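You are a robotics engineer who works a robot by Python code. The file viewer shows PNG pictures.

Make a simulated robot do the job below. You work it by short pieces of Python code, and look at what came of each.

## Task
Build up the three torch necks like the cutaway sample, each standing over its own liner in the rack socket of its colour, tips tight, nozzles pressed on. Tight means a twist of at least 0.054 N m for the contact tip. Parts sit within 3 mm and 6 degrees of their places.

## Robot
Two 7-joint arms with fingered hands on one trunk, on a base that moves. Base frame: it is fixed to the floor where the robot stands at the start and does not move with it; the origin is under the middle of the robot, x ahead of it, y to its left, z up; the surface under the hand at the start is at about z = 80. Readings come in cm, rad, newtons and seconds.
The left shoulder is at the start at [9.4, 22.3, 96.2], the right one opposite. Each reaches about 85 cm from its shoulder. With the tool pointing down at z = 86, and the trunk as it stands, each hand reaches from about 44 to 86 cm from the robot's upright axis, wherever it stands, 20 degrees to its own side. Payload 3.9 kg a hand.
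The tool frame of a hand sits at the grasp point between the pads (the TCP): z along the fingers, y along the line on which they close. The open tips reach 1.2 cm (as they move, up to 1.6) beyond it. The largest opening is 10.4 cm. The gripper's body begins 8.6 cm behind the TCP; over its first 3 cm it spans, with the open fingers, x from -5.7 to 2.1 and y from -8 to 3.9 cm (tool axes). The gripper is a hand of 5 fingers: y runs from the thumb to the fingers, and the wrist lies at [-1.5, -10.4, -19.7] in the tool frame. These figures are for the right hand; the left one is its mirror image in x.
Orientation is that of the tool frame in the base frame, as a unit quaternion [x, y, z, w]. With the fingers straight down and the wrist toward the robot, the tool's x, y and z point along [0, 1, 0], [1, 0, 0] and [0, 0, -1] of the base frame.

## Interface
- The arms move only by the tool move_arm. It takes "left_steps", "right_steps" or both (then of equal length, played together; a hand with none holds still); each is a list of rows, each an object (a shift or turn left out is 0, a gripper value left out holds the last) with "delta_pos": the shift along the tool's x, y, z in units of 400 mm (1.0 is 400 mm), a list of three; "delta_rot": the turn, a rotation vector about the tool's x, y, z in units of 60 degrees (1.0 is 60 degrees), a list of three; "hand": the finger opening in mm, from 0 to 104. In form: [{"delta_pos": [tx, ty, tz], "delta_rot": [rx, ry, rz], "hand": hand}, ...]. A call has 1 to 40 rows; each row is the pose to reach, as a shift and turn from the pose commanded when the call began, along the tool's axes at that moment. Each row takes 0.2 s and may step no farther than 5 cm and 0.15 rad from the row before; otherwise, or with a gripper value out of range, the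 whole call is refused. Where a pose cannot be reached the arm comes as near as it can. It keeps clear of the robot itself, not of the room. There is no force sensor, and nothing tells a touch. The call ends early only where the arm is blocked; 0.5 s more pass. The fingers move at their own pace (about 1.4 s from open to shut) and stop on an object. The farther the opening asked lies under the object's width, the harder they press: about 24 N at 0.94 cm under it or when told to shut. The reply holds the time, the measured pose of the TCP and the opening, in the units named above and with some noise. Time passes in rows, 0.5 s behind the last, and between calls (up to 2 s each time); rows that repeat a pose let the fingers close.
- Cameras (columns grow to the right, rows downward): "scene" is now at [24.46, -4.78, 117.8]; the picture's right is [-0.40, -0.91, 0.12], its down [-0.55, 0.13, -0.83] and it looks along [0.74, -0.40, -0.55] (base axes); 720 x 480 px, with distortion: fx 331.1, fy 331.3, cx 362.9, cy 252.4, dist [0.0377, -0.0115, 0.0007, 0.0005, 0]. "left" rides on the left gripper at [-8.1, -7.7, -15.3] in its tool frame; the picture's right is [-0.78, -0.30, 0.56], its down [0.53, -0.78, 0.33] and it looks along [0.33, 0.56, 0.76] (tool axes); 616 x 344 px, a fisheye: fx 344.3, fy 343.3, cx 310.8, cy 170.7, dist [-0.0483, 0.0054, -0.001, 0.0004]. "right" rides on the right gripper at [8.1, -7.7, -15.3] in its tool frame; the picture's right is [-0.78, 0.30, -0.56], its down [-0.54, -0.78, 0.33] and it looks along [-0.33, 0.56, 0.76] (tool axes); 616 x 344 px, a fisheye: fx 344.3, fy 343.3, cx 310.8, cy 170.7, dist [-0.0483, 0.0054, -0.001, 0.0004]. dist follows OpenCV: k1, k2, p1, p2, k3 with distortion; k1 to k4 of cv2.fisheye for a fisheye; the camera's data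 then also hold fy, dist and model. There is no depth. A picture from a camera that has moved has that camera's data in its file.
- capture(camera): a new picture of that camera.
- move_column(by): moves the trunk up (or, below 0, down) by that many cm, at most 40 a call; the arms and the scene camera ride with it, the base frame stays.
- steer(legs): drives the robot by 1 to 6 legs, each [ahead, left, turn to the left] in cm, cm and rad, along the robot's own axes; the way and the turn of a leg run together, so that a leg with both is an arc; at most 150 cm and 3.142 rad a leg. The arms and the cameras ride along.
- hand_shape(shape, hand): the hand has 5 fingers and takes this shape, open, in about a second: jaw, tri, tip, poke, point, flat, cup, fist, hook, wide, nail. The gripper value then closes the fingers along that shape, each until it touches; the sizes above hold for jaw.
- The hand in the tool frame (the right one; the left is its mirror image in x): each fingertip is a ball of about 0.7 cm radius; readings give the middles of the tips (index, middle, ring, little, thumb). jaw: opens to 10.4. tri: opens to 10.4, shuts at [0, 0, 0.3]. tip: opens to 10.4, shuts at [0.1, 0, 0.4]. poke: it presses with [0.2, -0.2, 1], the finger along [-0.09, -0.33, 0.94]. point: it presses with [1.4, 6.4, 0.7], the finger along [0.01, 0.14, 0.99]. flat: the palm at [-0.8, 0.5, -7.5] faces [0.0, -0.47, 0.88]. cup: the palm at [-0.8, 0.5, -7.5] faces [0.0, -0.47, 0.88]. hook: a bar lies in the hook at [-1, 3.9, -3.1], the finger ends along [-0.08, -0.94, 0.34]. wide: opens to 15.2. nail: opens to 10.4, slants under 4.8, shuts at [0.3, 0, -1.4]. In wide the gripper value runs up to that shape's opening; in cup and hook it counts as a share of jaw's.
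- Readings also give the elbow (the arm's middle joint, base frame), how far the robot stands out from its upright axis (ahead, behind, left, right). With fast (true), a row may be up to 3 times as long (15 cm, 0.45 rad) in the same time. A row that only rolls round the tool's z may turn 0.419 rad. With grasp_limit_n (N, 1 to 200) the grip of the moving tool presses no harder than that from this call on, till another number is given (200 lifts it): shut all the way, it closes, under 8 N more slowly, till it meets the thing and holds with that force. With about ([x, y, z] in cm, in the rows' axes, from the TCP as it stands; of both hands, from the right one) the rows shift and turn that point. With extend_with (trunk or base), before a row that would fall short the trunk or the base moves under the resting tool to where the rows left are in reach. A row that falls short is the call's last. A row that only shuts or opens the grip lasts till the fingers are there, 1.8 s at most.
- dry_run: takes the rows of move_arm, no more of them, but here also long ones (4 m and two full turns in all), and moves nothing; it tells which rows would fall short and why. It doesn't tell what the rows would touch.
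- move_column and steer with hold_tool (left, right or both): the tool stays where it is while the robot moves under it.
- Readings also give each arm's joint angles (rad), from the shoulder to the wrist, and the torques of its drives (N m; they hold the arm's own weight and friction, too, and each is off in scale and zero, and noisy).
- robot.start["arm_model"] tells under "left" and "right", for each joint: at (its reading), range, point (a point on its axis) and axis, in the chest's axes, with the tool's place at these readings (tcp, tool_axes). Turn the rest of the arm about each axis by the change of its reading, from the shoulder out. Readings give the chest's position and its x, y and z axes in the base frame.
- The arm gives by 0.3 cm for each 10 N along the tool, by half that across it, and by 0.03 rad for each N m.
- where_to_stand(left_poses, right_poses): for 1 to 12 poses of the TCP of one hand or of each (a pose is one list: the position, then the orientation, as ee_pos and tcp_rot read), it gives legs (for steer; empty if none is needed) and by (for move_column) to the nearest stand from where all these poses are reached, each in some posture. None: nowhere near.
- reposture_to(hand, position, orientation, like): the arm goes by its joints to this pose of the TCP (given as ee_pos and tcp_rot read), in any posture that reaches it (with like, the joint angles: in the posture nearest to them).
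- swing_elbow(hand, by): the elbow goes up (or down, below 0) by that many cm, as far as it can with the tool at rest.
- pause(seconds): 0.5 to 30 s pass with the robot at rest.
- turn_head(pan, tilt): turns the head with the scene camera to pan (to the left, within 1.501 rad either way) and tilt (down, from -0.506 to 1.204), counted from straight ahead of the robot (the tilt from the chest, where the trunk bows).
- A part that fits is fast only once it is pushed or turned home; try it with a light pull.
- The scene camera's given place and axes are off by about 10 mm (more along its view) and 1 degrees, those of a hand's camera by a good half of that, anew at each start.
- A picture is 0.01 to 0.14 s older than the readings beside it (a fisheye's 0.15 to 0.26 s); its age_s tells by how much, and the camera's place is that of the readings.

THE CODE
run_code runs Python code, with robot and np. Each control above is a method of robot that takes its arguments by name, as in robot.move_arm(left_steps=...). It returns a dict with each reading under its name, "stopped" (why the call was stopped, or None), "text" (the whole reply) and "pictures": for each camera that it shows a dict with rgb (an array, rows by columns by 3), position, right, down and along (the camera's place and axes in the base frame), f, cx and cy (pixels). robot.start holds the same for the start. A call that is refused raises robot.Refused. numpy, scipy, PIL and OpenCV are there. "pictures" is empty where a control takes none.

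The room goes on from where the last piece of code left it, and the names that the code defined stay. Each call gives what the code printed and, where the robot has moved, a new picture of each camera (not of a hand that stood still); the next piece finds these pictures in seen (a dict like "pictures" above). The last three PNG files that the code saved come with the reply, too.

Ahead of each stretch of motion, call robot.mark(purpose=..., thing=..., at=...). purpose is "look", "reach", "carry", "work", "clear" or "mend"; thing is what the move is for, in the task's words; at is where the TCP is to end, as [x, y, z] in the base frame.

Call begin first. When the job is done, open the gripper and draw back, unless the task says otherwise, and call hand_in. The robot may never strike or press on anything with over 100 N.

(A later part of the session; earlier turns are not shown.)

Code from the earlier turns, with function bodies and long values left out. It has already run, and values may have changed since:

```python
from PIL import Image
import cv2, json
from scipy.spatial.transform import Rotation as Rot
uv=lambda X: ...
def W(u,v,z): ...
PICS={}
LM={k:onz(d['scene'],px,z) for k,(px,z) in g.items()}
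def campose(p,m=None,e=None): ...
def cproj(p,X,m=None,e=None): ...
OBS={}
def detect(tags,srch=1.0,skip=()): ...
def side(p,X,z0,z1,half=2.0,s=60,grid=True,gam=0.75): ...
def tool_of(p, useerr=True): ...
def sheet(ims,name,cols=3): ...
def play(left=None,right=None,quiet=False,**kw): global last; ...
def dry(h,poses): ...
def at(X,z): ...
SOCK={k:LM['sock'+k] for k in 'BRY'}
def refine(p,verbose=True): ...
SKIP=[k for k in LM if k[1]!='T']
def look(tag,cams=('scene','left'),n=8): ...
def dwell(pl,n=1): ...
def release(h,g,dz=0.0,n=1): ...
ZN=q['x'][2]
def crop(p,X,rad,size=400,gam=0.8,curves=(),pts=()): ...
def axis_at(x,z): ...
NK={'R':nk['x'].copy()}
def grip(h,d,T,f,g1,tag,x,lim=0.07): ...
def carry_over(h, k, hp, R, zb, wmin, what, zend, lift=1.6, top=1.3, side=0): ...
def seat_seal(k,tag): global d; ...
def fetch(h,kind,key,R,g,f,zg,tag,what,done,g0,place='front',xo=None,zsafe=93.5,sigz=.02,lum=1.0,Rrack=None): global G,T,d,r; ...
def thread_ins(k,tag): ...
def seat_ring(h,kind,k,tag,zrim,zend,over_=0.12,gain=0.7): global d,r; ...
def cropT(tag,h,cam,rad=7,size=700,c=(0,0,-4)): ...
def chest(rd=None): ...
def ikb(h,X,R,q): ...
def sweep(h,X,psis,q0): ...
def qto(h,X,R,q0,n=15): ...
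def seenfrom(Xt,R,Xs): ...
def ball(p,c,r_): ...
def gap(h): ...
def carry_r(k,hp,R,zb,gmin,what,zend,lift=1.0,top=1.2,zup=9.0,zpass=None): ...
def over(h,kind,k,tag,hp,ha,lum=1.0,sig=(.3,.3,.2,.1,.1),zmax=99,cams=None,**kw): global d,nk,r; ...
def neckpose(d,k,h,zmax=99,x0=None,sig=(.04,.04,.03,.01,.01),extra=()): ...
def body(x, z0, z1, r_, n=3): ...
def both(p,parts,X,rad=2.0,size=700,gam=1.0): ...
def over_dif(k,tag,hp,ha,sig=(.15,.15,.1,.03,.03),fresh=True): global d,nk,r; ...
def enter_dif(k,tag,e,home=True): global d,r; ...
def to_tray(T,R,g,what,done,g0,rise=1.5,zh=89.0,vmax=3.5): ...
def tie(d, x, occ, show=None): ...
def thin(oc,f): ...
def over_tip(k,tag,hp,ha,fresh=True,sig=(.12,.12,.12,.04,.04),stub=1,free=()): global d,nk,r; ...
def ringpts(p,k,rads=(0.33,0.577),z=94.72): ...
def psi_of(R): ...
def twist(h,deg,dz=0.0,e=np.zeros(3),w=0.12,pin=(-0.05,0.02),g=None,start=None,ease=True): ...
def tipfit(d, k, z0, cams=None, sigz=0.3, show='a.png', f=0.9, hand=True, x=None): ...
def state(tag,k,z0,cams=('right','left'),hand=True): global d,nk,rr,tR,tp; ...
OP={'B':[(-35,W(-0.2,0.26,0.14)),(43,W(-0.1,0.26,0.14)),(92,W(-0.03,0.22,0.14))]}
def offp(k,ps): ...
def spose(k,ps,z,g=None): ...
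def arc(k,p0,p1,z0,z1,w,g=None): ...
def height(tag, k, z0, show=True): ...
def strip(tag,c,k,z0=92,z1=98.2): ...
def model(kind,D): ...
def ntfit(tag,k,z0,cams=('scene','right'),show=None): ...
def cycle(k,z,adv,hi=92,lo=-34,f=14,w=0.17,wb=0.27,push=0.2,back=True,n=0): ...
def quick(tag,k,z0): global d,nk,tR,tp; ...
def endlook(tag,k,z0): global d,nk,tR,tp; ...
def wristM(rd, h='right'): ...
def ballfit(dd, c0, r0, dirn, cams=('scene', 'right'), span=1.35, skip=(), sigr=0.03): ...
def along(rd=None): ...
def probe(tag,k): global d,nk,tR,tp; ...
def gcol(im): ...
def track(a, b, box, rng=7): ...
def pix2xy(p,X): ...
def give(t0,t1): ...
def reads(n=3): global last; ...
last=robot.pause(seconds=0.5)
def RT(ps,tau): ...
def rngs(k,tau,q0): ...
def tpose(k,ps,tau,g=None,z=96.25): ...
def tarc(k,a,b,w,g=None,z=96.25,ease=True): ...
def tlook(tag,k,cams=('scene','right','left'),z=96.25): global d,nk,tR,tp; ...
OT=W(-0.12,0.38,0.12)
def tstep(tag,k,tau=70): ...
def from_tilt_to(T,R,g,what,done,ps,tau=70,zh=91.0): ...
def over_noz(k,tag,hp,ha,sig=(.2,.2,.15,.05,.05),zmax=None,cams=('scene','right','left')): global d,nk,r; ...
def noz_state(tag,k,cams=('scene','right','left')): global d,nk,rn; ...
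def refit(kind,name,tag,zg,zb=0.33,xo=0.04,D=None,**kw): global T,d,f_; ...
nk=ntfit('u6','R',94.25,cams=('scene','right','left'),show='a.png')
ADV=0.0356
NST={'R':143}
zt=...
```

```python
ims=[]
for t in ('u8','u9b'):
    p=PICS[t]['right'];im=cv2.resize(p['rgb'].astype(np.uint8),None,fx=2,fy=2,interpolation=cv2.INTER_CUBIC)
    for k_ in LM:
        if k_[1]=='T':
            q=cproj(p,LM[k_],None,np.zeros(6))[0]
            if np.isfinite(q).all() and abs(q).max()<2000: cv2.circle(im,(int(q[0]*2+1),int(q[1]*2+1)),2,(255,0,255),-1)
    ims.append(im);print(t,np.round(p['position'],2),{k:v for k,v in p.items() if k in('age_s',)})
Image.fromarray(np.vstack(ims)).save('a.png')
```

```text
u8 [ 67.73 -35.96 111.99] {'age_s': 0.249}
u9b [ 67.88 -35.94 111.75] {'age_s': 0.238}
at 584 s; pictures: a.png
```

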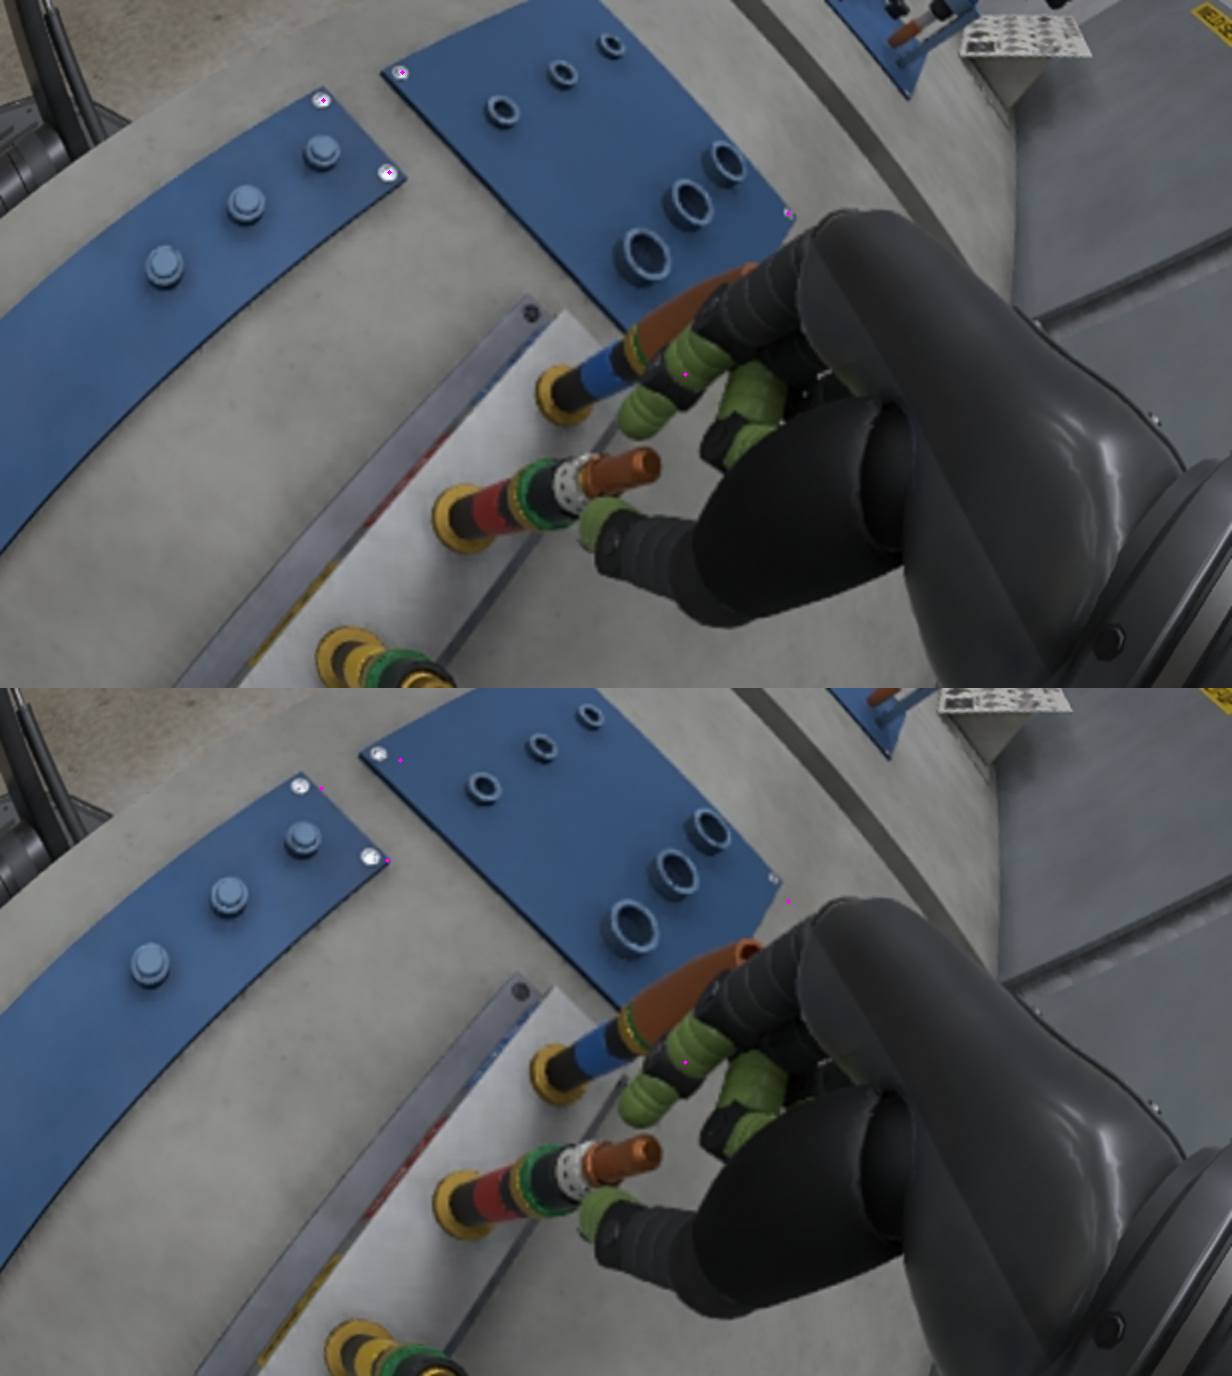

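```python
import copy
def unlag(tag,k,degs=np.arange(-9,1,0.75)):
    p0=PICS[tag]['right'];c=at(NK[k][:3],0);best=None
    for dg in degs:
        dR=Rot.from_euler('z',np.radians(dg)).as_matrix();p=dict(p0);p['err']=np.zeros(6)
        p['position']=c+dR@(np.array(p0['position'])-c)
        for a in('right','down','along'): p[a]=dR@np.array(p0[a])
        if 'R' in p: p['R']=dR@p0['R']
        PICS['_tmp']={'right':p};p['tag']='_tmp';detect(['_tmp'],0.5,SKIP);refine(p,False)
        n=len([q for q in OBS[('_tmp','right')] if q[1]=='T']);sc=p['W'][2].sum()+5*n-20*np.linalg.norm(p['err'][:3])
        if best is None or sc>best[0]: best=(sc,dg,p)
    p=best[2];p['tag']=tag;PICS[tag]['right']=p;detect([tag],0.5,SKIP);refine(p);print('lag',best[1])
print(PICS['u9b']['right'].keys())
unlag('u9b','R');nk=ntfit('u9b','R',94.04,show='a.png')
```

```text
dict_keys(['position', 'right', 'down', 'along', 'f', 'cx', 'cy', 'fy', 'dist', 'model', 'age_s', 'rgb', 'std', 'cam', 'tag', 'rd', 'err', 'W'])
u9b right n 48 3 med 0.56 err [-0.05  0.08  0.02] [ -2.6  -0.5 -13.6]
lag -2.25
u9b neck [82.382  3.949 81.609] lean [ 0.007 -0.   ] tip origin 94.002 [146, 141] [0.1, 0.29]
at 584 s; pictures: a.png
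```

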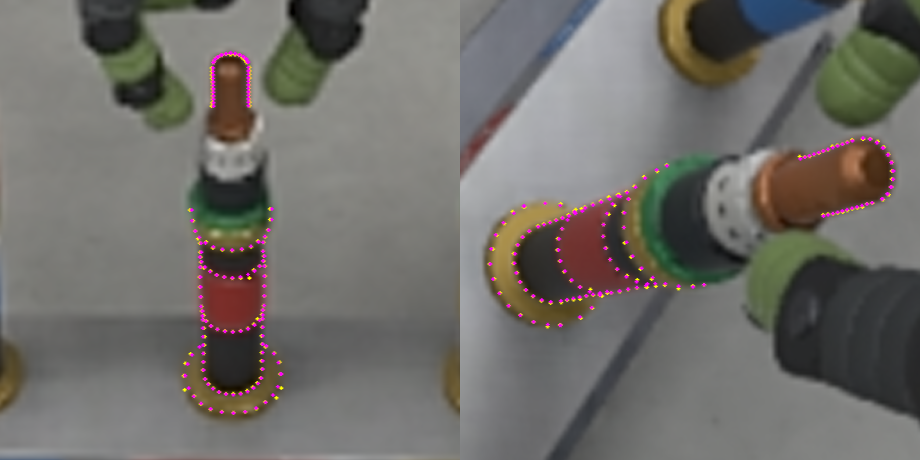

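```python
unlag('u9b','R',degs=np.array([-0.78]));nk=ntfit('u9b','R',94.04,show='a.png')
unlag('u9','R',degs=np.array([-3.03]));nk=ntfit('u9','R',94.04)
for t,k in (('u7','R'),('u8','R'),('u9','R'),('u9b','R'),('n8','B'),('n9','B'),('n12','B'),('n13','B'),('n140','B'),('n141','B'),('n16','B'),('r11','B')):
    try:
        a=ntfit(t,k,94.1,cams=('scene',));b=ntfit(t,k,94.1,cams=('right',)) if 'right' in PICS[t] else None
        print('   ==',t,PICS[t]['scene']['rd']['time_s'],round(a['D']['zt']+ZN,3),b and round(b['D']['zt']+ZN,3))
    except Exception as e: print(t,'x',e)
```

```text
u9b right n 45 3 med 0.31 err [-0.   -0.02 -0.  ] [-2.6 -1.1 -3.3]
lag -0.78
u9b neck [82.353  3.929 81.603] lean [0.007 0.   ] tip origin 93.979 [146, 140] [0.2, 0.29]
u9 right n 44 3 med 0.29 err [ 0.   -0.03 -0.  ] [-2.5 -1.1 -3.2]
lag -3.03
u9 neck [82.351  3.926 81.602] lean [0.008 0.   ] tip origin 93.976 [146, 140] [0.19, 0.29]
u7 neck [82.316  3.94  81.722] lean [0.    0.003] tip origin 94.308 [145] [0.1]
u7 neck [82.3    3.936 81.775] lean [-0.002 -0.006] tip origin 94.354 [140] [0.2]
   == u7 527.0 94.308 94.354
u8 neck [82.323  3.957 81.723] lean [0.001 0.002] tip origin 94.134 [146] [0.1]
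u8 neck [82.331  3.941 81.791] lean [-0.003 -0.006] tip origin 94.212 [137] [0.19]
   == u8 559.3 94.134 94.212
u9 neck [82.325  3.959 81.734] lean [-0.001 -0.001] tip origin 93.998 [145] [0.1]
u9 neck [82.338  3.898 81.757] lean [ 0.002 -0.007] tip origin 94.018 [140] [0.21]
   == u9 583.6 93.998 94.018
u9b neck [82.322  3.96  81.732] lean [-0.    -0.001] tip origin 93.995 [146] [0.1]
u9b neck [82.339  3.902 81.758] lean [ 0.002 -0.007] tip origin 94.020 [139] [0.26]
   == u9b 583.6 93.995 94.02
n8 neck [82.293 11.944 81.723] lean [0.005 0.003] tip origin 94.270 [147] [0.1]
n8 neck [82.309 11.915 81.812] lean [-0.002 -0.006] tip origin 94.396 [140] [0.21]
   == n8 287.9 94.27 94.396
n9 neck [82.307 11.952 81.724] lean [0.004 0.003] tip origin 94.265 [146] [0.1]
n9 neck [82.322 11.929 81.782] lean [-0.006 -0.005] tip origin 94.381 [138] [0.18]
   == n9 295.7 94.265 94.381
n12 neck [82.324 11.955 81.743] lean [0.002 0.002] tip origin 94.261 [147] [0.1]
n12 neck [82.321 11.926 81.807] lean [-0.004 -0.004] tip origin 94.338 [139] [0.2]
   == n12 306.5 94.261 94.338
n13 neck [82.285 11.942 81.713] lean [0.012 0.004] tip origin 94.093 [147] [0.1]
n13 neck [82.322 11.921 81.795] lean [-0.003 -0.004] tip origin 94.254 [134] [0.19]
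   == n13 328.9 94.093 94.254
n140 neck [82.289 11.944 81.715] lean [0.012 0.004] tip origin 93.994 [147] [0.1]
n140 neck [82.337 11.929 81.8  ] lean [-0.004 -0.005] tip origin 94.182 [132] [0.17]
   == n140 352.0 93.994 94.182
n141 neck [82.307 11.964 81.728] lean [0.003 0.003] tip origin 94.008 [146] [0.1]
n141 neck [82.321 11.947 81.807] lean [-0.007 -0.006] tip origin 94.124 [142] [0.19]
   == n141 374.0 94.008 94.124
n16 neck [82.307 11.967 81.731] lean [0.001 0.002] tip origin 93.949 [147] [0.1]
n16 neck [82.314 11.928 81.815] lean [-0.006 -0.004] tip origin 94.031 [141] [0.2]
   == n16 404.5 93.949 94.031
r11 x 'scene'
at 584 s; pictures: a.png
```

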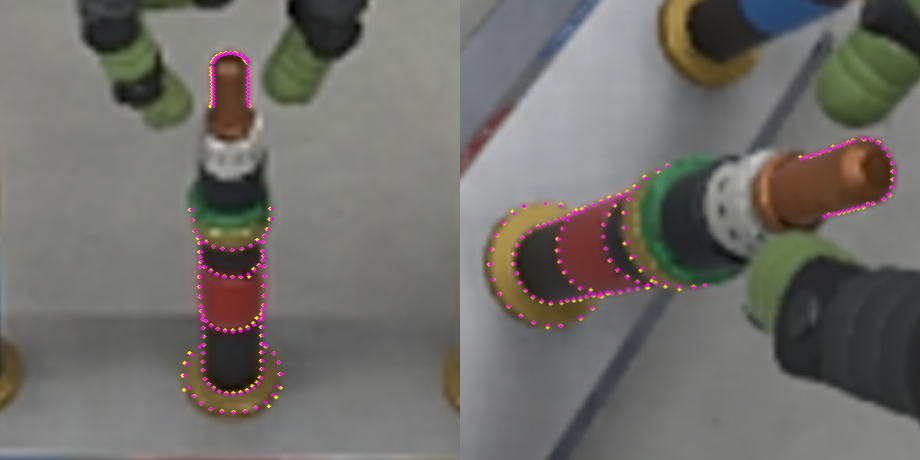

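```python
for t in ['n6','n7','n10','n15','o0','o1','o2','o3','o4','p0','p1','p2','p3','p4','p5','p6','q0','q1','q2','q6','r0','r1','r2','r3','r4','r5','r6','r7','r8','r9','r10','r11','u6']:
    p=PICS[t]['right'];rd=p['rd'];tp_,tR_=tool_of(p);f=rd['right_fingertips']
    print(t,rd['time_s'],'psi %.0f'%psi_of(tR_),'tau %.0f'%np.degrees(np.arccos(-tR_[2,2])),f[0],f[4],'M',wristM(rd).round(3))
```

```text
n6 280.7 psi 43 tau 0 [0.1, 0.9, 0.44] [0.16, -1.09, 0.41] M [-0.953  0.013 -0.022]
n7 283.6 psi -23 tau 0 [0.1, 0.9, 0.44] [0.01, -1.04, 0.24] M [-0.543 -0.15   0.063]
n10 300.9 psi -34 tau 0 [0.07, 0.78, 0.41] [-0.02, -1.13, 0.26] M [-0.494 -0.09   0.042]
n15 400.4 psi -34 tau 0 [0.22, -0.01, 0.29] [-0.25, -0.59, 0.21] M [-1.161 -1.064  0.627]
o0 406.3 psi 92 tau 0 [0.25, 0.75, 0.33] [0.03, -1.13, 0.32] M [-0.814 -0.019  0.002]
o1 407.4 psi 86 tau 0 [0.25, 0.75, 0.33] [-0.09, -1.12, 0.21] M [-0.895  0.016 -0.05 ]
o2 409.1 psi 74 tau 0 [0.15, 0.78, 0.36] [-0.05, -1.07, 0.33] M [-0.718 -0.046  0.01 ]
o3 411.0 psi 47 tau 0 [0.49, -1.34, -0.47] [-0.65, 0.31, -0.3] M [-1.787  0.564 -0.225]
o4 412.2 psi 47 tau 0 [0.5, -1.39, -0.31] [-0.5, 0.46, -0.3] M [-0.74  -0.049 -0.013]
p0 415.6 psi 92 tau 0 [-0.01, 1.81, 0.36] [0.11, -1.92, 0.3] M [-0.699 -0.128  0.171]
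p1 417.3 psi 92 tau 0 [0.03, 0.88, 0.32] [-0.05, -1.09, 0.3] M [-0.755 -0.055  0.017]
p2 418.8 psi 82 tau 0 [0.03, 0.88, 0.32] [-0.1, -1.13, 0.36] M [-0.907 -0.089  0.03 ]
p3 420.5 psi 72 tau 0 [0.03, 0.88, 0.32] [0.03, -1.09, 0.26] M [-0.929 -0.071  0.078]
p4 421.9 psi 62 tau 0 [0.03, 0.88, 0.32] [-0.15, -1.14, 0.32] M [-0.9   -0.055  0.042]
p5 423.8 psi 38 tau 0 [0.19, 0.34, 0.28] [0.11, -0.67, 0.16] M [-1.074 -0.434  0.327]
p6 426.9 psi 38 tau 0 [0.01, 1.73, 0.44] [-0.02, -1.93, 0.25] M [-0.868 -0.06   0.046]
q0 428.7 psi 38 tau 0 [0.23, 0.97, 0.4] [0.11, -0.99, 0.37] M [-0.811  0.019  0.011]
q1 429.8 psi 17 tau 0 [0.19, 0.91, 0.42] [-0.2, -1.04, 0.28] M [-0.858 -0.12   0.04 ]
q2 430.8 psi 8 tau 0 [0.31, 0.19, 0.07] [-0.3, -0.44, 0.09] M [-1.444 -0.639  0.306]
q6 432.6 psi 8 tau 0 [0.0, 1.73, 0.39] [-0.04, -1.92, 0.36] M [-0.917  0.042 -0.057]
r0 436.4 psi 95 tau 62 [-0.02, 2.16, 0.39] [-0.02, -2.2, 0.26] M [-0.482 -0.906  0.771]
r1 438.5 psi 95 tau 62 [0.09, 0.98, 0.28] [0.03, -1.01, 0.1] M [-0.362 -0.806  0.657]
r2 439.8 psi 84 tau 62 [0.1, 0.86, 0.29] [-0.02, -1.0, 0.26] M [-0.385 -0.784  0.591]
r3 440.6 psi 73 tau 62 [0.22, 0.79, 0.15] [0.01, -1.06, 0.17] M [-0.258 -0.835  0.754]
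r4 441.5 psi 63 tau 62 [0.22, 0.79, 0.15] [0.0, -1.24, 0.29] M [-0.38  -0.744  0.673]
r5 442.5 psi 51 tau 62 [0.25, 0.36, 0.07] [0.19, -0.32, 0.07] M [-0.392 -1.292  0.886]
r6 445.8 psi 97 tau 70 [-0.03, 1.87, 0.35] [-0.15, -1.98, 0.26] M [-0.299 -0.963  0.813]
r7 447.9 psi 97 tau 70 [0.11, 0.84, 0.41] [-0.02, -1.05, 0.21] M [-0.352 -0.912  0.737]
r8 449.1 psi 75 tau 70 [0.11, 0.84, 0.41] [0.0, -1.06, 0.27] M [ 0.021 -1.139  0.796]
r9 450.1 psi 64 tau 70 [0.15, 0.66, 0.4] [0.0, -1.06, 0.27] M [ 0.176 -0.71   0.647]
r10 450.9 psi 56 tau 70 [0.15, 0.66, 0.4] [-0.11, -1.18, 0.32] M [ 0.111 -0.948  0.74 ]
r11 451.6 psi 48 tau 70 [0.26, 0.68, 0.45] [-0.04, -1.26, 0.29] M [ 0.138 -1.142  0.86 ]
u6 522.9 psi -55 tau 0 [0.1, 0.93, 0.41] [0.06, -1.18, 0.26] M [-0.562 -0.034 -0.1  ]
at 584 s; pictures: none, as the robot has not moved
```

```python
def lag(): f=last['right_fingertips'];return f[0][0]-f[4][0],f[0][1]-f[4][1]
def feel_stroke(k,z,hi,lo,f=6,parts=3,w=0.17):
    ps=np.linspace(hi,lo,parts+1)
    for i in range(parts):
        pl=([spose(k,hi,z,0)] if i==0 else [])+arc(k,ps[i],ps[i+1],z-0.08,z-0.1,w)
        play(right=pl,fast=True,grasp_limit_n=f,quiet=True);l,g_=lag()
        print('psi %.0f lag %.2f gap %.2f'%(ps[i+1],l,g_),last['right_fingertips'][0],last['right_fingertips'][4],last['time_s'])
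        if l>0.36 or g_<1.85 or last['stopped']: return ps[i+1],True
    return lo,False
ps,home=feel_stroke('R',96.6,105,-55)
print(ps,home);d=look('u10',('scene','right'))
sheet([crop(d[c],axis_at(NK['R'],95.8),2.6,460,gam=0.8) for c in d],'a.png',2)
```

```text
psi 52 lag 0.21 gap 1.97 [0.12, 0.84, 0.42] [-0.09, -1.13, 0.31] 586.5
psi -2 lag 0.03 gap 1.94 [0.12, 0.84, 0.42] [0.09, -1.1, 0.24] 588.4
psi -55 lag 0.17 gap 2.07 [0.13, 0.97, 0.4] [-0.04, -1.1, 0.35] 590.1
-55 False
u10 scene n 85 7 med 0.26 err [ 0.   -0.02 -0.  ] [ 0.2  0.1 -0.6]
u10 right n 13 0 med 1.28 err [ 0.25 -0.06  0.18] [-3.3 -1.6  8.5]
at 590 s; pictures: scene, right, a.png
```

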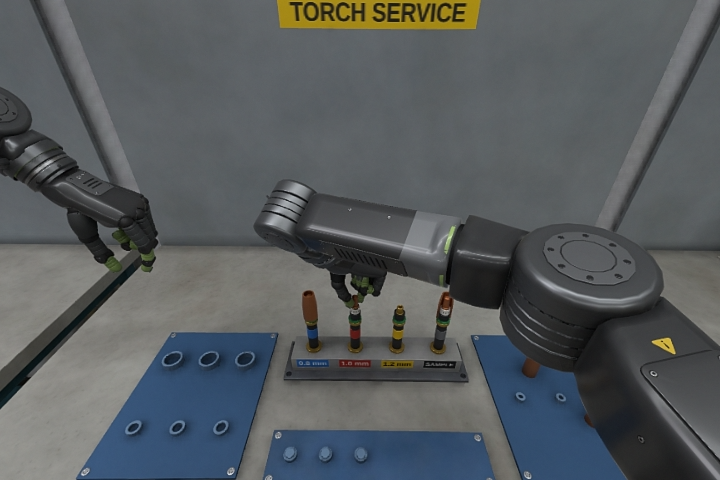

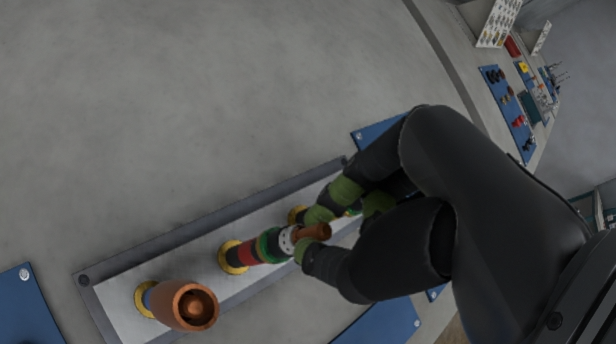

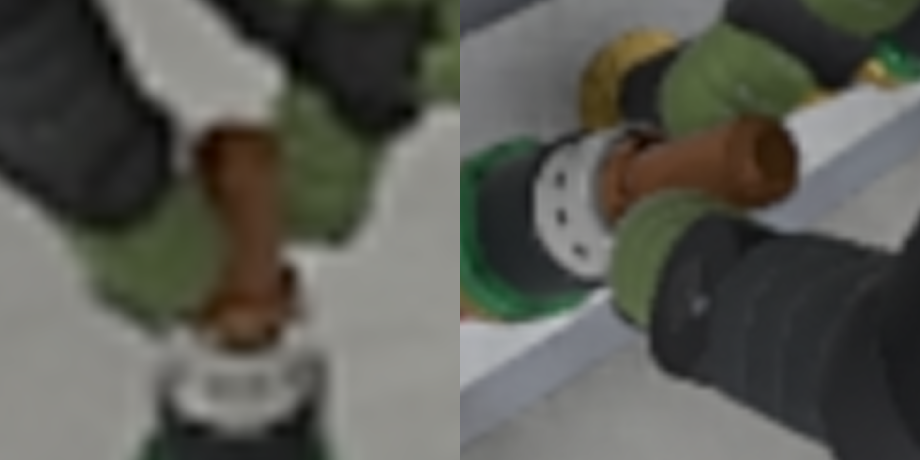

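```python
NST['R']+=160
def swing_back(k,z,lo,hi,n=0): return play(right=dwell([spose(k,lo,z-0.1,20)]+arc(k,lo,hi,z-0.05,z,0.29,20),n),fast=True,quiet=True)
swing_back('R',96.58,-55,105)
ps,home=feel_stroke('R',96.58,105,-55);print(ps,home)
d=look('u11',('scene','right'))
sheet([crop(d[c],axis_at(NK['R'],95.8),2.6,460,gam=0.8) for c in d],'a.png',2)
```

```text
psi 52 lag 0.26 gap 2.03 [0.24, 0.86, 0.43] [-0.02, -1.17, 0.29] 596.3
psi -2 lag -0.04 gap 1.61 [0.2, 0.62, 0.34] [0.24, -0.99, 0.24] 598.2
-1.6666666666666714 True
u11 scene n 106 7 med 0.26 err [ 0.01 -0.03  0.  ] [-0.   0.1 -0.2]
u11 right n 15 1 med 1.18 err [-0.11  0.11 -0.11] [0.3 1.5 5.7]
at 598 s; pictures: scene, right, a.png
```

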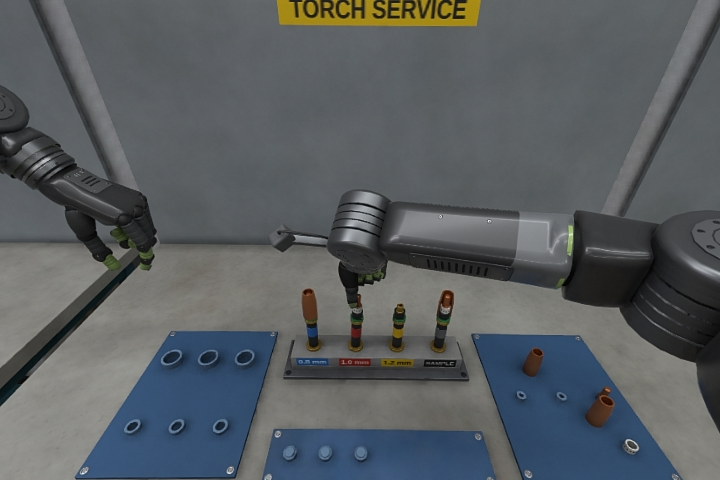

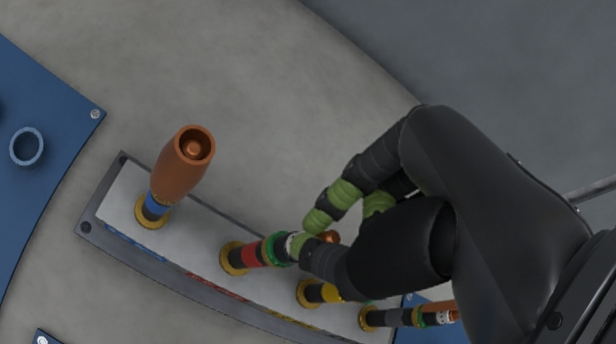

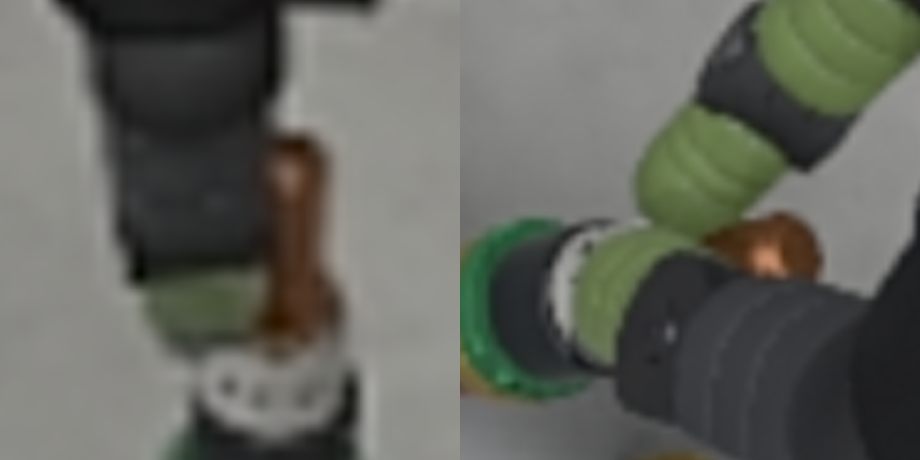

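```python
def cloud(g=2.8):
    P=[];yi=g/2+0.7
    def caps(A,B,r0,r1,n=6):
        for t in np.linspace(0,1,n): P.append(np.r_[np.array(A)*(1-t)+np.array(B)*t,r0+(r1-r0)*t])
    caps((0.05,yi,0.35),(0.3,yi+1.5,-2.1),0.75,0.9);caps((0.3,yi+1.5,-2.1),(0.7,yi+1.9,-5),0.9,1.1);caps((0.7,yi+1.9,-5),(1.0,2.8,-9.3),1.1,1.3)
    caps((0,-yi,0.3),(0,-yi-1.6,-1.7),0.8,1.1);caps((0,-yi-1.6,-1.7),(0.3,-yi-2.2,-5.7),1.1,1.5);caps((0.3,-yi-2.2,-5.7),(0.5,-5.3,-9.5),1.5,1.8)
    for x in np.linspace(-5.7,2.1,6):
        for y in np.linspace(-8,3.9,10):
            for z in(-8.6,-10,-11.6): P.append([x,y,z,0])
    for x in(-5.7,2.3):
        for y in np.linspace(-12,1,8): P.append([x,y,-15,0])
    caps((8.1,-7.7,-15.3),(10,-9,-17),2.5,2.5,3)
    return np.array(P)
def clear(pose,tall,g=2.8):
    P=cloud(g);X=pose[0]+OT+P[:,:3]@pose[1].T;out=[]
    for k,top in tall.items():
        rr_=np.linalg.norm(X[:,:2]-SOCK[k][:2],axis=1)-(1.1 if top>95 else 0.9);dz=X[:,2]-top
        out.append(round(float((np.where((rr_>0)&(dz>0),np.hypot(rr_,dz),np.maximum(rr_,dz))-P[:,3]).min()),1))
    return out
tall={'B':97.7,'Y':94.7,'S':97.7}
for ps in (125,118,110,100,70,60,55,50,45,40): print(ps,clear(tpose('R',ps,70),tall),clear(tpose('Y',ps,70),{'R':97.7,'S':97.7}))
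pl=tarc('R',(-2,0),(110,70),0.135,28);print([min(clear(p,tall)) for p in pl])
dry('right',pl+tarc('R',(110,70),(50,70),0.135))
```

```text
125 [4.6, 2.0, 4.0] [4.6, -0.1]
118 [4.4, 2.3, 5.3] [4.4, 0.6]
110 [4.2, 2.6, 6.7] [4.2, 1.3]
100 [3.7, 3.0, 8.7] [3.7, 2.0]
70 [1.8, 4.5, 11.4] [1.8, 3.9]
60 [1.0, 4.9, 12.0] [0.9, 4.4]
55 [0.5, 5.0, 12.4] [0.4, 4.6]
50 [-0.0, 5.1, 12.6] [-0.1, 4.7]
45 [-0.5, 5.3, 12.8] [-0.5, 4.9]
40 [-0.8, 5.4, 12.9] [-0.9, 5.0]
[6.4, 5.9, 5.3, 4.7, 4.0, 3.3, 2.8, 2.2, 1.9, 1.7, 1.7, 1.8, 2.1, 2.5, 2.8, 3.3, 3.0, 2.8, 2.6]
every row is in reach
right fingertips at the last pose, as now bent (base frame): [[77.4, -29.2, 96.1], [74.3, -25.0, 99.0], [74.0, -25.0, 100.9], [73.9, -25.0, 102.2], [75.9, -29.8, 96.0]]
at 598 s; pictures: scene
```

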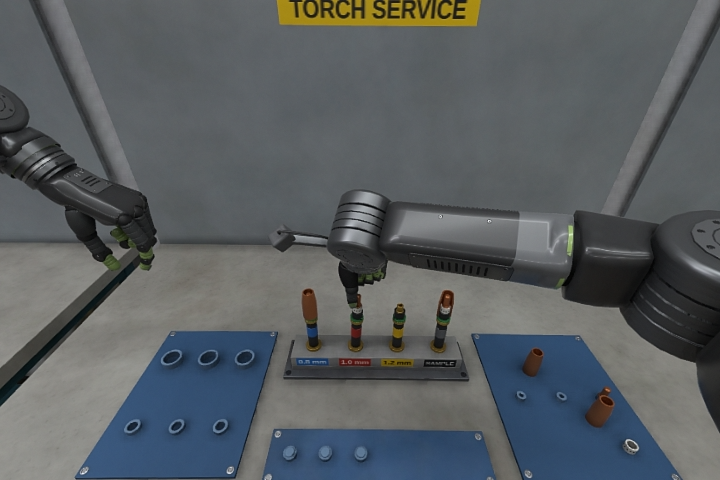

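```python
robot.mark(purpose="work",thing="tighten the red neck's contact tip",at=list(tpose('R',115,70)[0]))
pl=release('right',28)+tarc('R',(-2,0),(115,70),0.135,28)
print([min(clear(p,tall)) for p in pl])
play(right=dwell(pl,3))
ims=tlook('v0','R');sheet(ims,'a.png',3)
```

```text
[6.2, 6.4, 5.9, 5.3, 4.6, 3.9, 3.3, 2.7, 2.2, 1.9, 1.7, 1.7, 2.0, 2.3, 2.7, 3.1, 3.2, 2.9, 2.6, 2.4]
right n 23 t 603.9 at [82.08  3.75 96.24] err [ 0.01  0.33 -0.08] [-0.003 -0.001 -0.001] w 3.07 tips [0.02, 2.03, 0.52] [0.09, -2.19, 0.26] q [ 1.68  0.66 -1.87  1.75  0.22  0.01 -0.03] chest 113.05
v0 scene n 79 5 med 0.28 err [ 0.   -0.02  0.  ] [-0.   0.1 -0.2]
v0 right n 44 0 med 0.39 err [-0.06  0.1   0.05] [ 0.1  0.  -0. ]
v0 left n 78 5 med 0.29 err [ 0.06 -0.02  0.11] [-0.5 -0.7 -0.6]
v0 neck [82.276  3.917 81.749] lean [ 0.001 -0.   ] tip origin 94.045 [100, 135, 132] [0.15, 0.22, 0.34]
off [-0.093  0.202 -0.025] tip in hand [-0.099  0.127  0.403] tips [0.02, 2.03, 0.52] [0.09, -2.19, 0.26] M [-0.373  3.262 -2.358]
at 604 s; pictures: scene, right, a.png
```

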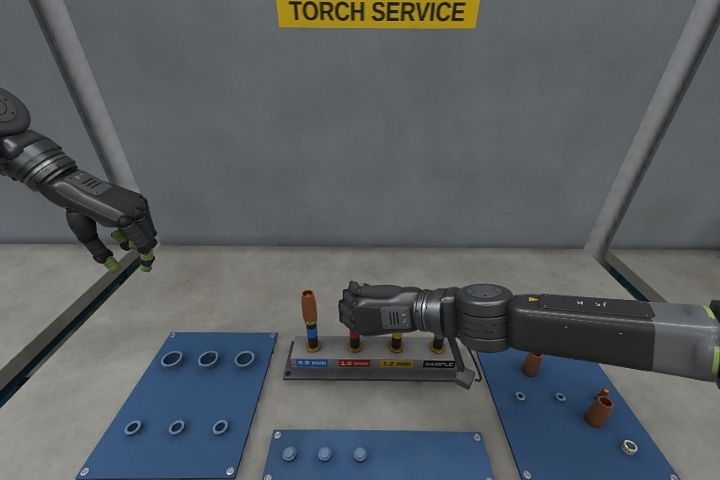

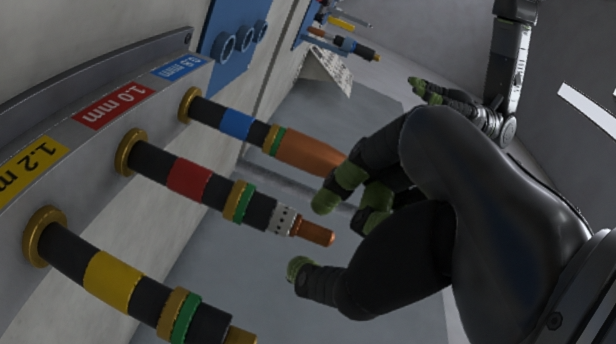

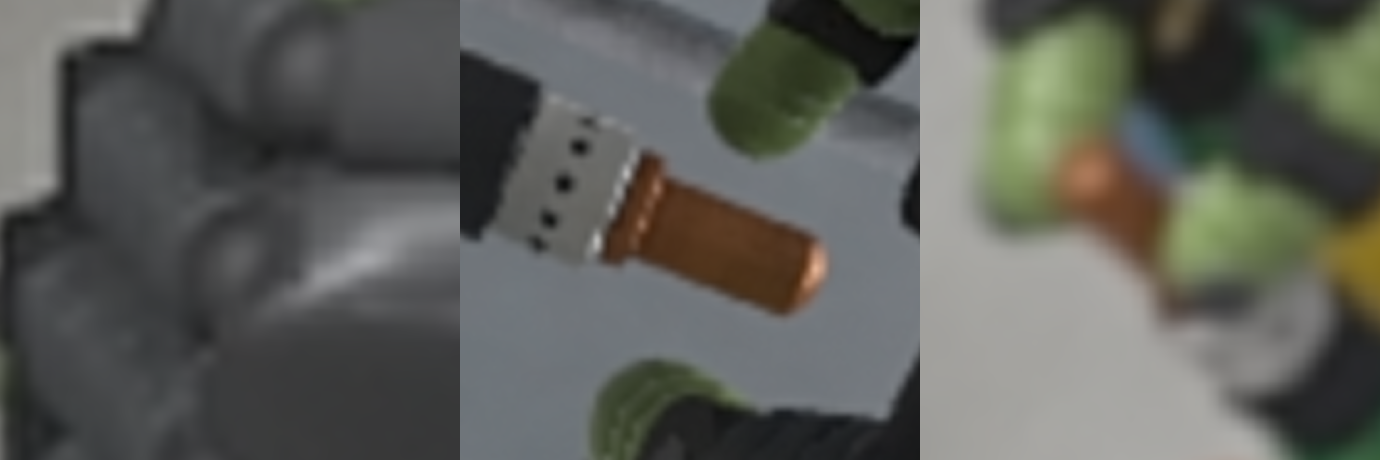

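```python
for t,k in (('v0','R'),('r6','B'),('r7','B'),('r11','B')):
    nk_=ntfit(t,k,93.95,cams=('right','left'),show='b.png' if t=='v0' else None);tp_,tR_=tool_of(PICS[t]['right']);t_=(axis_at(nk_['x'],96.25)-tp_)@tR_
    hd=np.array([-np.cos(np.radians(70)),0,np.sin(np.radians(70))]);print(t,t_.round(3),'along',round(t_@hd,3),'tcp z',tp_[2].round(2),PICS[t]['right']['rd']['right_fingertips'][0],PICS[t]['right']['rd']['right_fingertips'][4])
ims=[side(PICS[t]['right'],at(SOCK[k],95),92.5,98,half=1.6,s=110) for t,k in (('v0','R'),('r6','B'),('r11','B'),('t1','S'))]
Image.fromarray(np.hstack(ims)).save('a.png')
```

```text
v0 neck [82.271  3.906 81.754] lean [ 0.001 -0.001] tip origin 93.910 [123, 134] [0.21, 0.33]
v0 [-0.094  0.118  0.388] along 0.396 tcp z 96.3 [0.02, 2.03, 0.52] [0.09, -2.19, 0.26]
r6 neck [82.309 11.944 81.758] lean [ 0.    -0.001] tip origin 94.087 [142, 115] [0.31, 0.21]
r6 [ 0.027 -0.143  0.288] along 0.261 tcp z 96.37 [-0.03, 1.87, 0.35] [-0.15, -1.98, 0.26]
r7 neck [82.317 11.955 81.753] lean [-0.003 -0.007] tip origin 94.090 [114, 92] [0.29, 0.25]
r7 [ 0.034 -0.058  0.365] along 0.332 tcp z 96.41 [0.11, 0.84, 0.41] [-0.02, -1.05, 0.21]
r11 neck [82.375 11.883 81.72 ] lean [-0.006 -0.006] tip origin 94.022 [107, 92] [0.28, 0.26]
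r11 [-0.016 -0.289  0.26 ] along 0.249 tcp z 96.32 [0.26, 0.68, 0.45] [-0.04, -1.26, 0.29]
at 604 s; pictures: b.png, a.png
```

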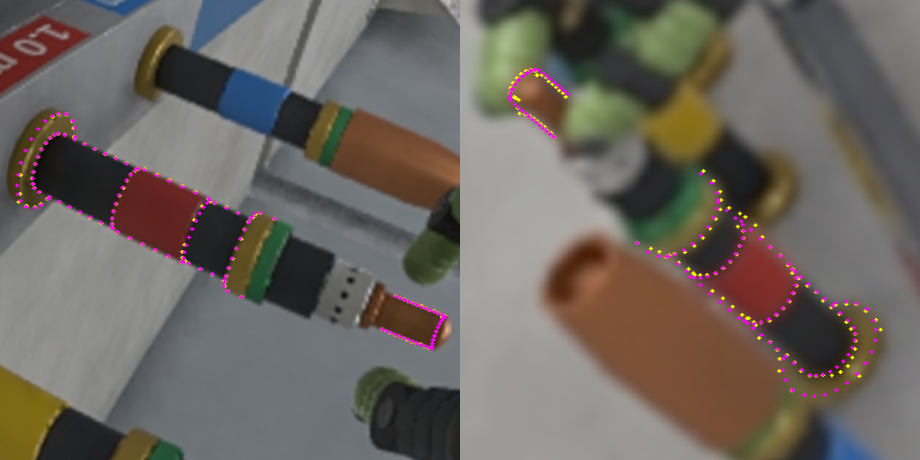

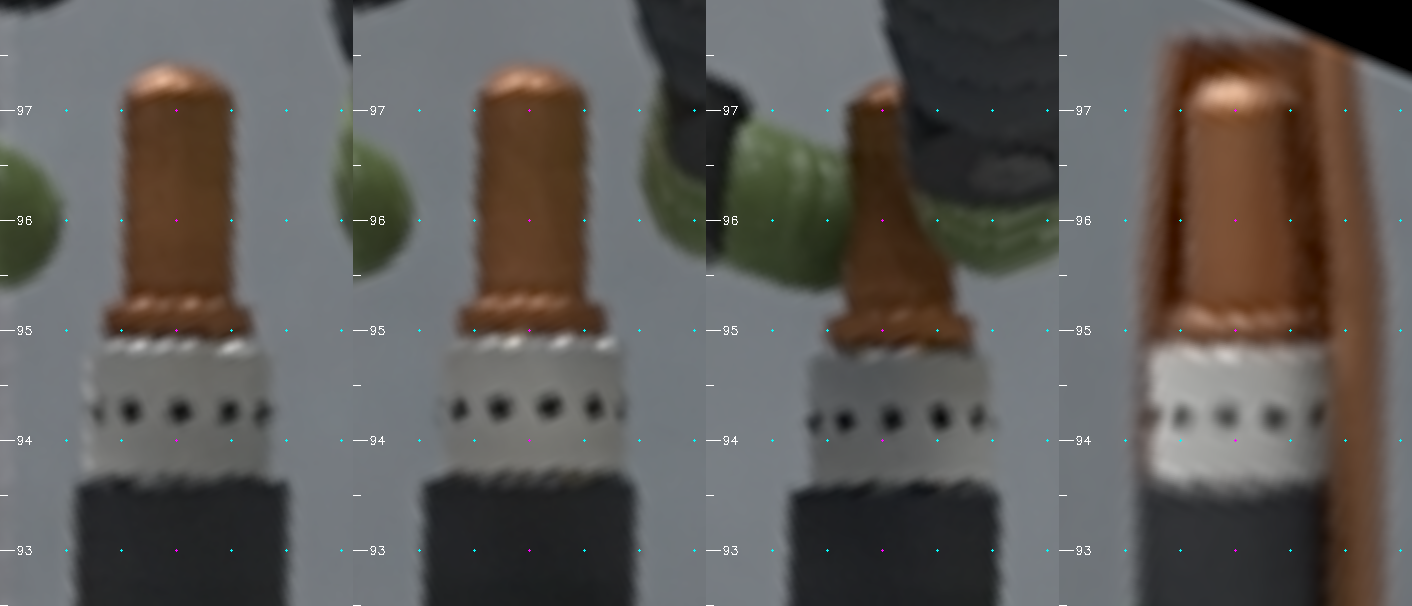

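```python
OT0=OT.copy();hd=np.array([-np.cos(np.radians(70)),0,np.sin(np.radians(70))])
e=RT(115,70)@(0.14*hd+np.array([0,0.14,0]));OT=OT0-e;print(uv(OT))
play(right=[tpose('R',115,70,22),tpose('R',115,70,0)]+[tpose('R',115,70)]*2,grasp_limit_n=22)
IM=[];im,_=tstep('v1','R');IM.append(im)
play(right=dwell(tarc('R',(115,70),(93,70),0.1),2))
im,_=tstep('v2','R');IM.append(im);sheet(IM,'a.png',3)
```

```text
[-0.188  0.194  0.12 ]
right n 4 t 606.0 at [82.44  3.87 96.38] err [0.3  0.27 0.06] [-0.002  0.001 -0.004] w 0.48 tips [0.24, 0.27, 0.2] [0.13, -0.42, 0.11] q [ 1.68  0.65 -1.87  1.74  0.22  0.01 -0.03] chest 113.09
v1 right n 47 0 med 0.46 err [-0.22 -0.1  -0.08] [-0.2  0.9  0.8]
v1 left n 79 5 med 0.29 err [ 0.01 -0.05  0.12] [ 0.4 -0.8  0.9]
v1 neck [82.32   3.902 81.819] lean [-0.031 -0.015] tip origin 93.940 [102, 93] [0.2, 0.38]
off [-0.053  0.306  0.06 ] tip in hand [ 0.223 -0.115 -0.23 ] tips [0.24, 0.27, 0.2] [0.13, -0.42, 0.11] M [-1.013  4.572 -3.207]
   along the lag line: index 0.11 thumb 0.06 tip -0.29 gap 0.69 psi 115 along -0.807 lean [-0.031 -0.015]
right n 7 t 607.5 at [82.62  3.61 96.39] err [ 0.51 -0.13  0.07] [-0.001 -0.004 -0.001] w 0.42 tips [0.29, -0.03, 0.0] [0.04, -0.27, -0.02] q [ 1.53  0.58 -1.69  1.9   0.12 -0.61  0.07] chest 113.1
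v2 right n 33 0 med 0.48 err [0.07 0.05 0.03] [-0.1  0.7 -0.5]
v2 left n 76 5 med 0.29 err [ 0.06 -0.02  0.05] [ 0.1 -1.   1.1]
v2 neck [82.35   3.953 81.839] lean [-0.047 -0.025] tip origin 93.950 [95, 95] [0.22, 0.31]
off [ 0.484 -0.05   0.079] tip in hand [ 0.452 -0.058 -0.815] tips [0.29, -0.03, 0.0] [0.04, -0.27, -0.02] M [-1.581 -0.145  0.435]
   along the lag line: index -0.10 thumb -0.03 tip -0.92 gap 0.24 psi 93 along 0.214 lean [-0.047 -0.025]
at 608 s; pictures: scene, right, a.png
```

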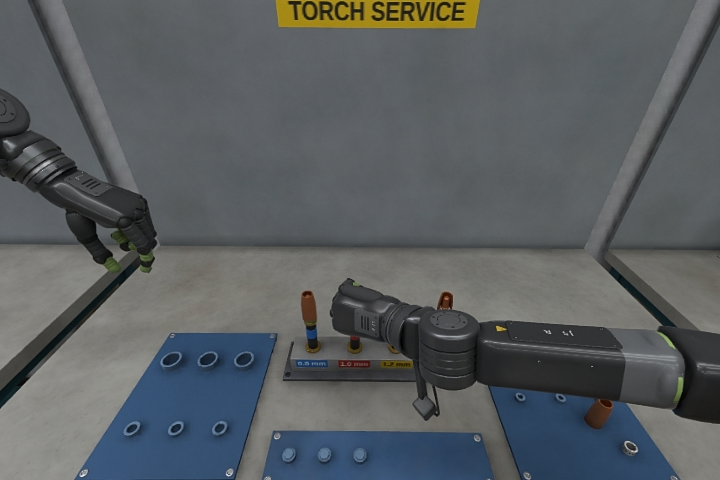

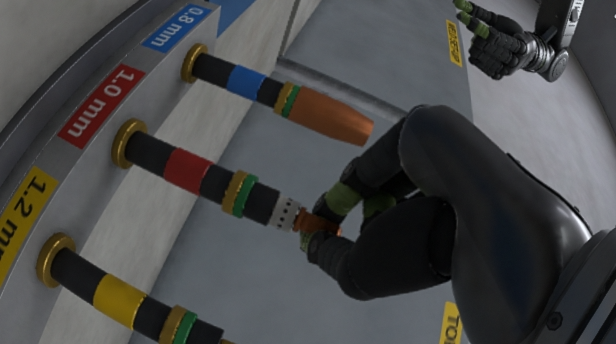

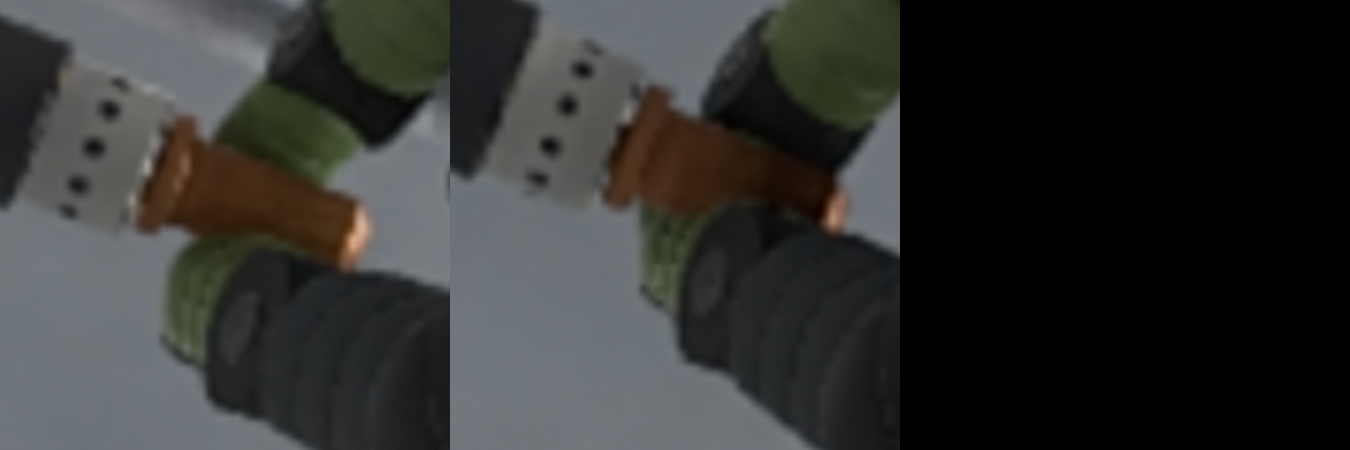

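```python
robot.mark(purpose="mend",thing="regrip the red neck's contact tip",at=list(tpose('R',112,70)[0]))
OT=OT0.copy()
play(right=dwell(release('right',26)+tarc('R',(93,70),(108,70),0.1,26),3))
d=look('v3',('scene','right','left'))
def kin(t,k):
    p=dict(PICS[t]['right']);p['err']=np.zeros(6);tp_,tR_=tool_of(p);a=(axis_at(NK[k],96.25)-tp_)@tR_
    tp2,tR2=tool_of(PICS[t]['right']);b=(axis_at(NK[k],96.25)-tp2)@tR2
    print(t,'kinematic',a.round(2),round(a@hd,2),'| vision',b.round(2),round(b@hd,2))
for t,k in (('r0','B'),('r1','B'),('r6','B'),('r7','B'),('v0','R'),('v1','R'),('v3','R')): kin(t,k)
nk=ntfit('v3','R',93.95,cams=('right','left'))
ims=[]
for t,k in (('r0','B'),('r6','B'),('v0','R'),('v3','R')):
    p=PICS[t]['left'];tp_,tR_=tool_of(PICS[t]['right']);f=np.array(PICS[t]['right']['rd']['right_fingertips'])
    th=np.linspace(0,6.28,24);c_,Rc=campose(p);cv=[(tp_+tR_@f[i])+0.7*(np.outer(np.cos(th),Rc[:,0])+np.outer(np.sin(th),Rc[:,1])) for i in (0,4)]
    im=crop(p,axis_at(NK[k],96.25),2.4,450,gam=0.8);q=cproj(p,axis_at(NK[k],96.25)[None])[0]
    qs=cproj(p,axis_at(NK[k],96.25)+2.4*np.array([Rc[:,0],-Rc[:,0],Rc[:,1],-Rc[:,1]]));hs=abs(qs-q).max()
    for X in np.vstack(cv+[np.array([axis_at(NK[k],z) for z in np.arange(94,97.4,0.25)])]):
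        a=(cproj(p,X[None])[0]-q)/hs*225+225;cv2.circle(im,(int(a[0]),int(a[1])),1,(255,0,255),-1)
    ims.append(im)
sheet(ims,'a.png',4)
```

```text
right n 8 t 610.1 at [81.79  3.56 96.36] err [-0.27  0.1   0.04] [ 0.003 -0.002  0.003] w 2.78 tips [0.08, 2.03, 0.38] [0.02, -2.05, 0.29] q [ 1.62  0.66 -1.79  1.82  0.19 -0.19 -0.02] chest 113.06
v3 scene n 71 5 med 0.25 err [-0.01 -0.03 -0.01] [ 0.1 -0.3 -0.5]
v3 right n 43 0 med 0.30 err [ 0.02  0.1  -0.08] [-0.9  0.8 -1.6]
v3 left n 78 5 med 0.29 err [0.   0.02 0.11] [ 1.5 -1.  -1.1]
r0 kinematic [-0.03  0.08  0.49] 0.47 | vision [-0.02 -0.01  0.5 ] 0.47
r1 kinematic [0.1  0.08 0.36] 0.3 | vision [0.14 0.02 0.35] 0.28
r6 kinematic [ 0.06 -0.04  0.34] 0.3 | vision [ 0.02 -0.12  0.29] 0.27
r7 kinematic [-0.    0.11  0.44] 0.41 | vision [0.01 0.04 0.42] 0.39
v0 kinematic [-0.15  0.27  0.39] 0.41 | vision [-0.1   0.15  0.42] 0.43
v1 kinematic [ 0.22 -0.05  0.04] -0.04 | vision [ 0.05 -0.06  0.24] 0.21
v3 kinematic [0.07 0.24 0.66] 0.6 | vision [-0.01  0.18  0.57] 0.54
v3 neck [82.299  3.901 81.767] lean [0.002 0.001] tip origin 93.723 [130, 115] [0.28, 0.3]
at 610 s; pictures: scene, right, a.png
```

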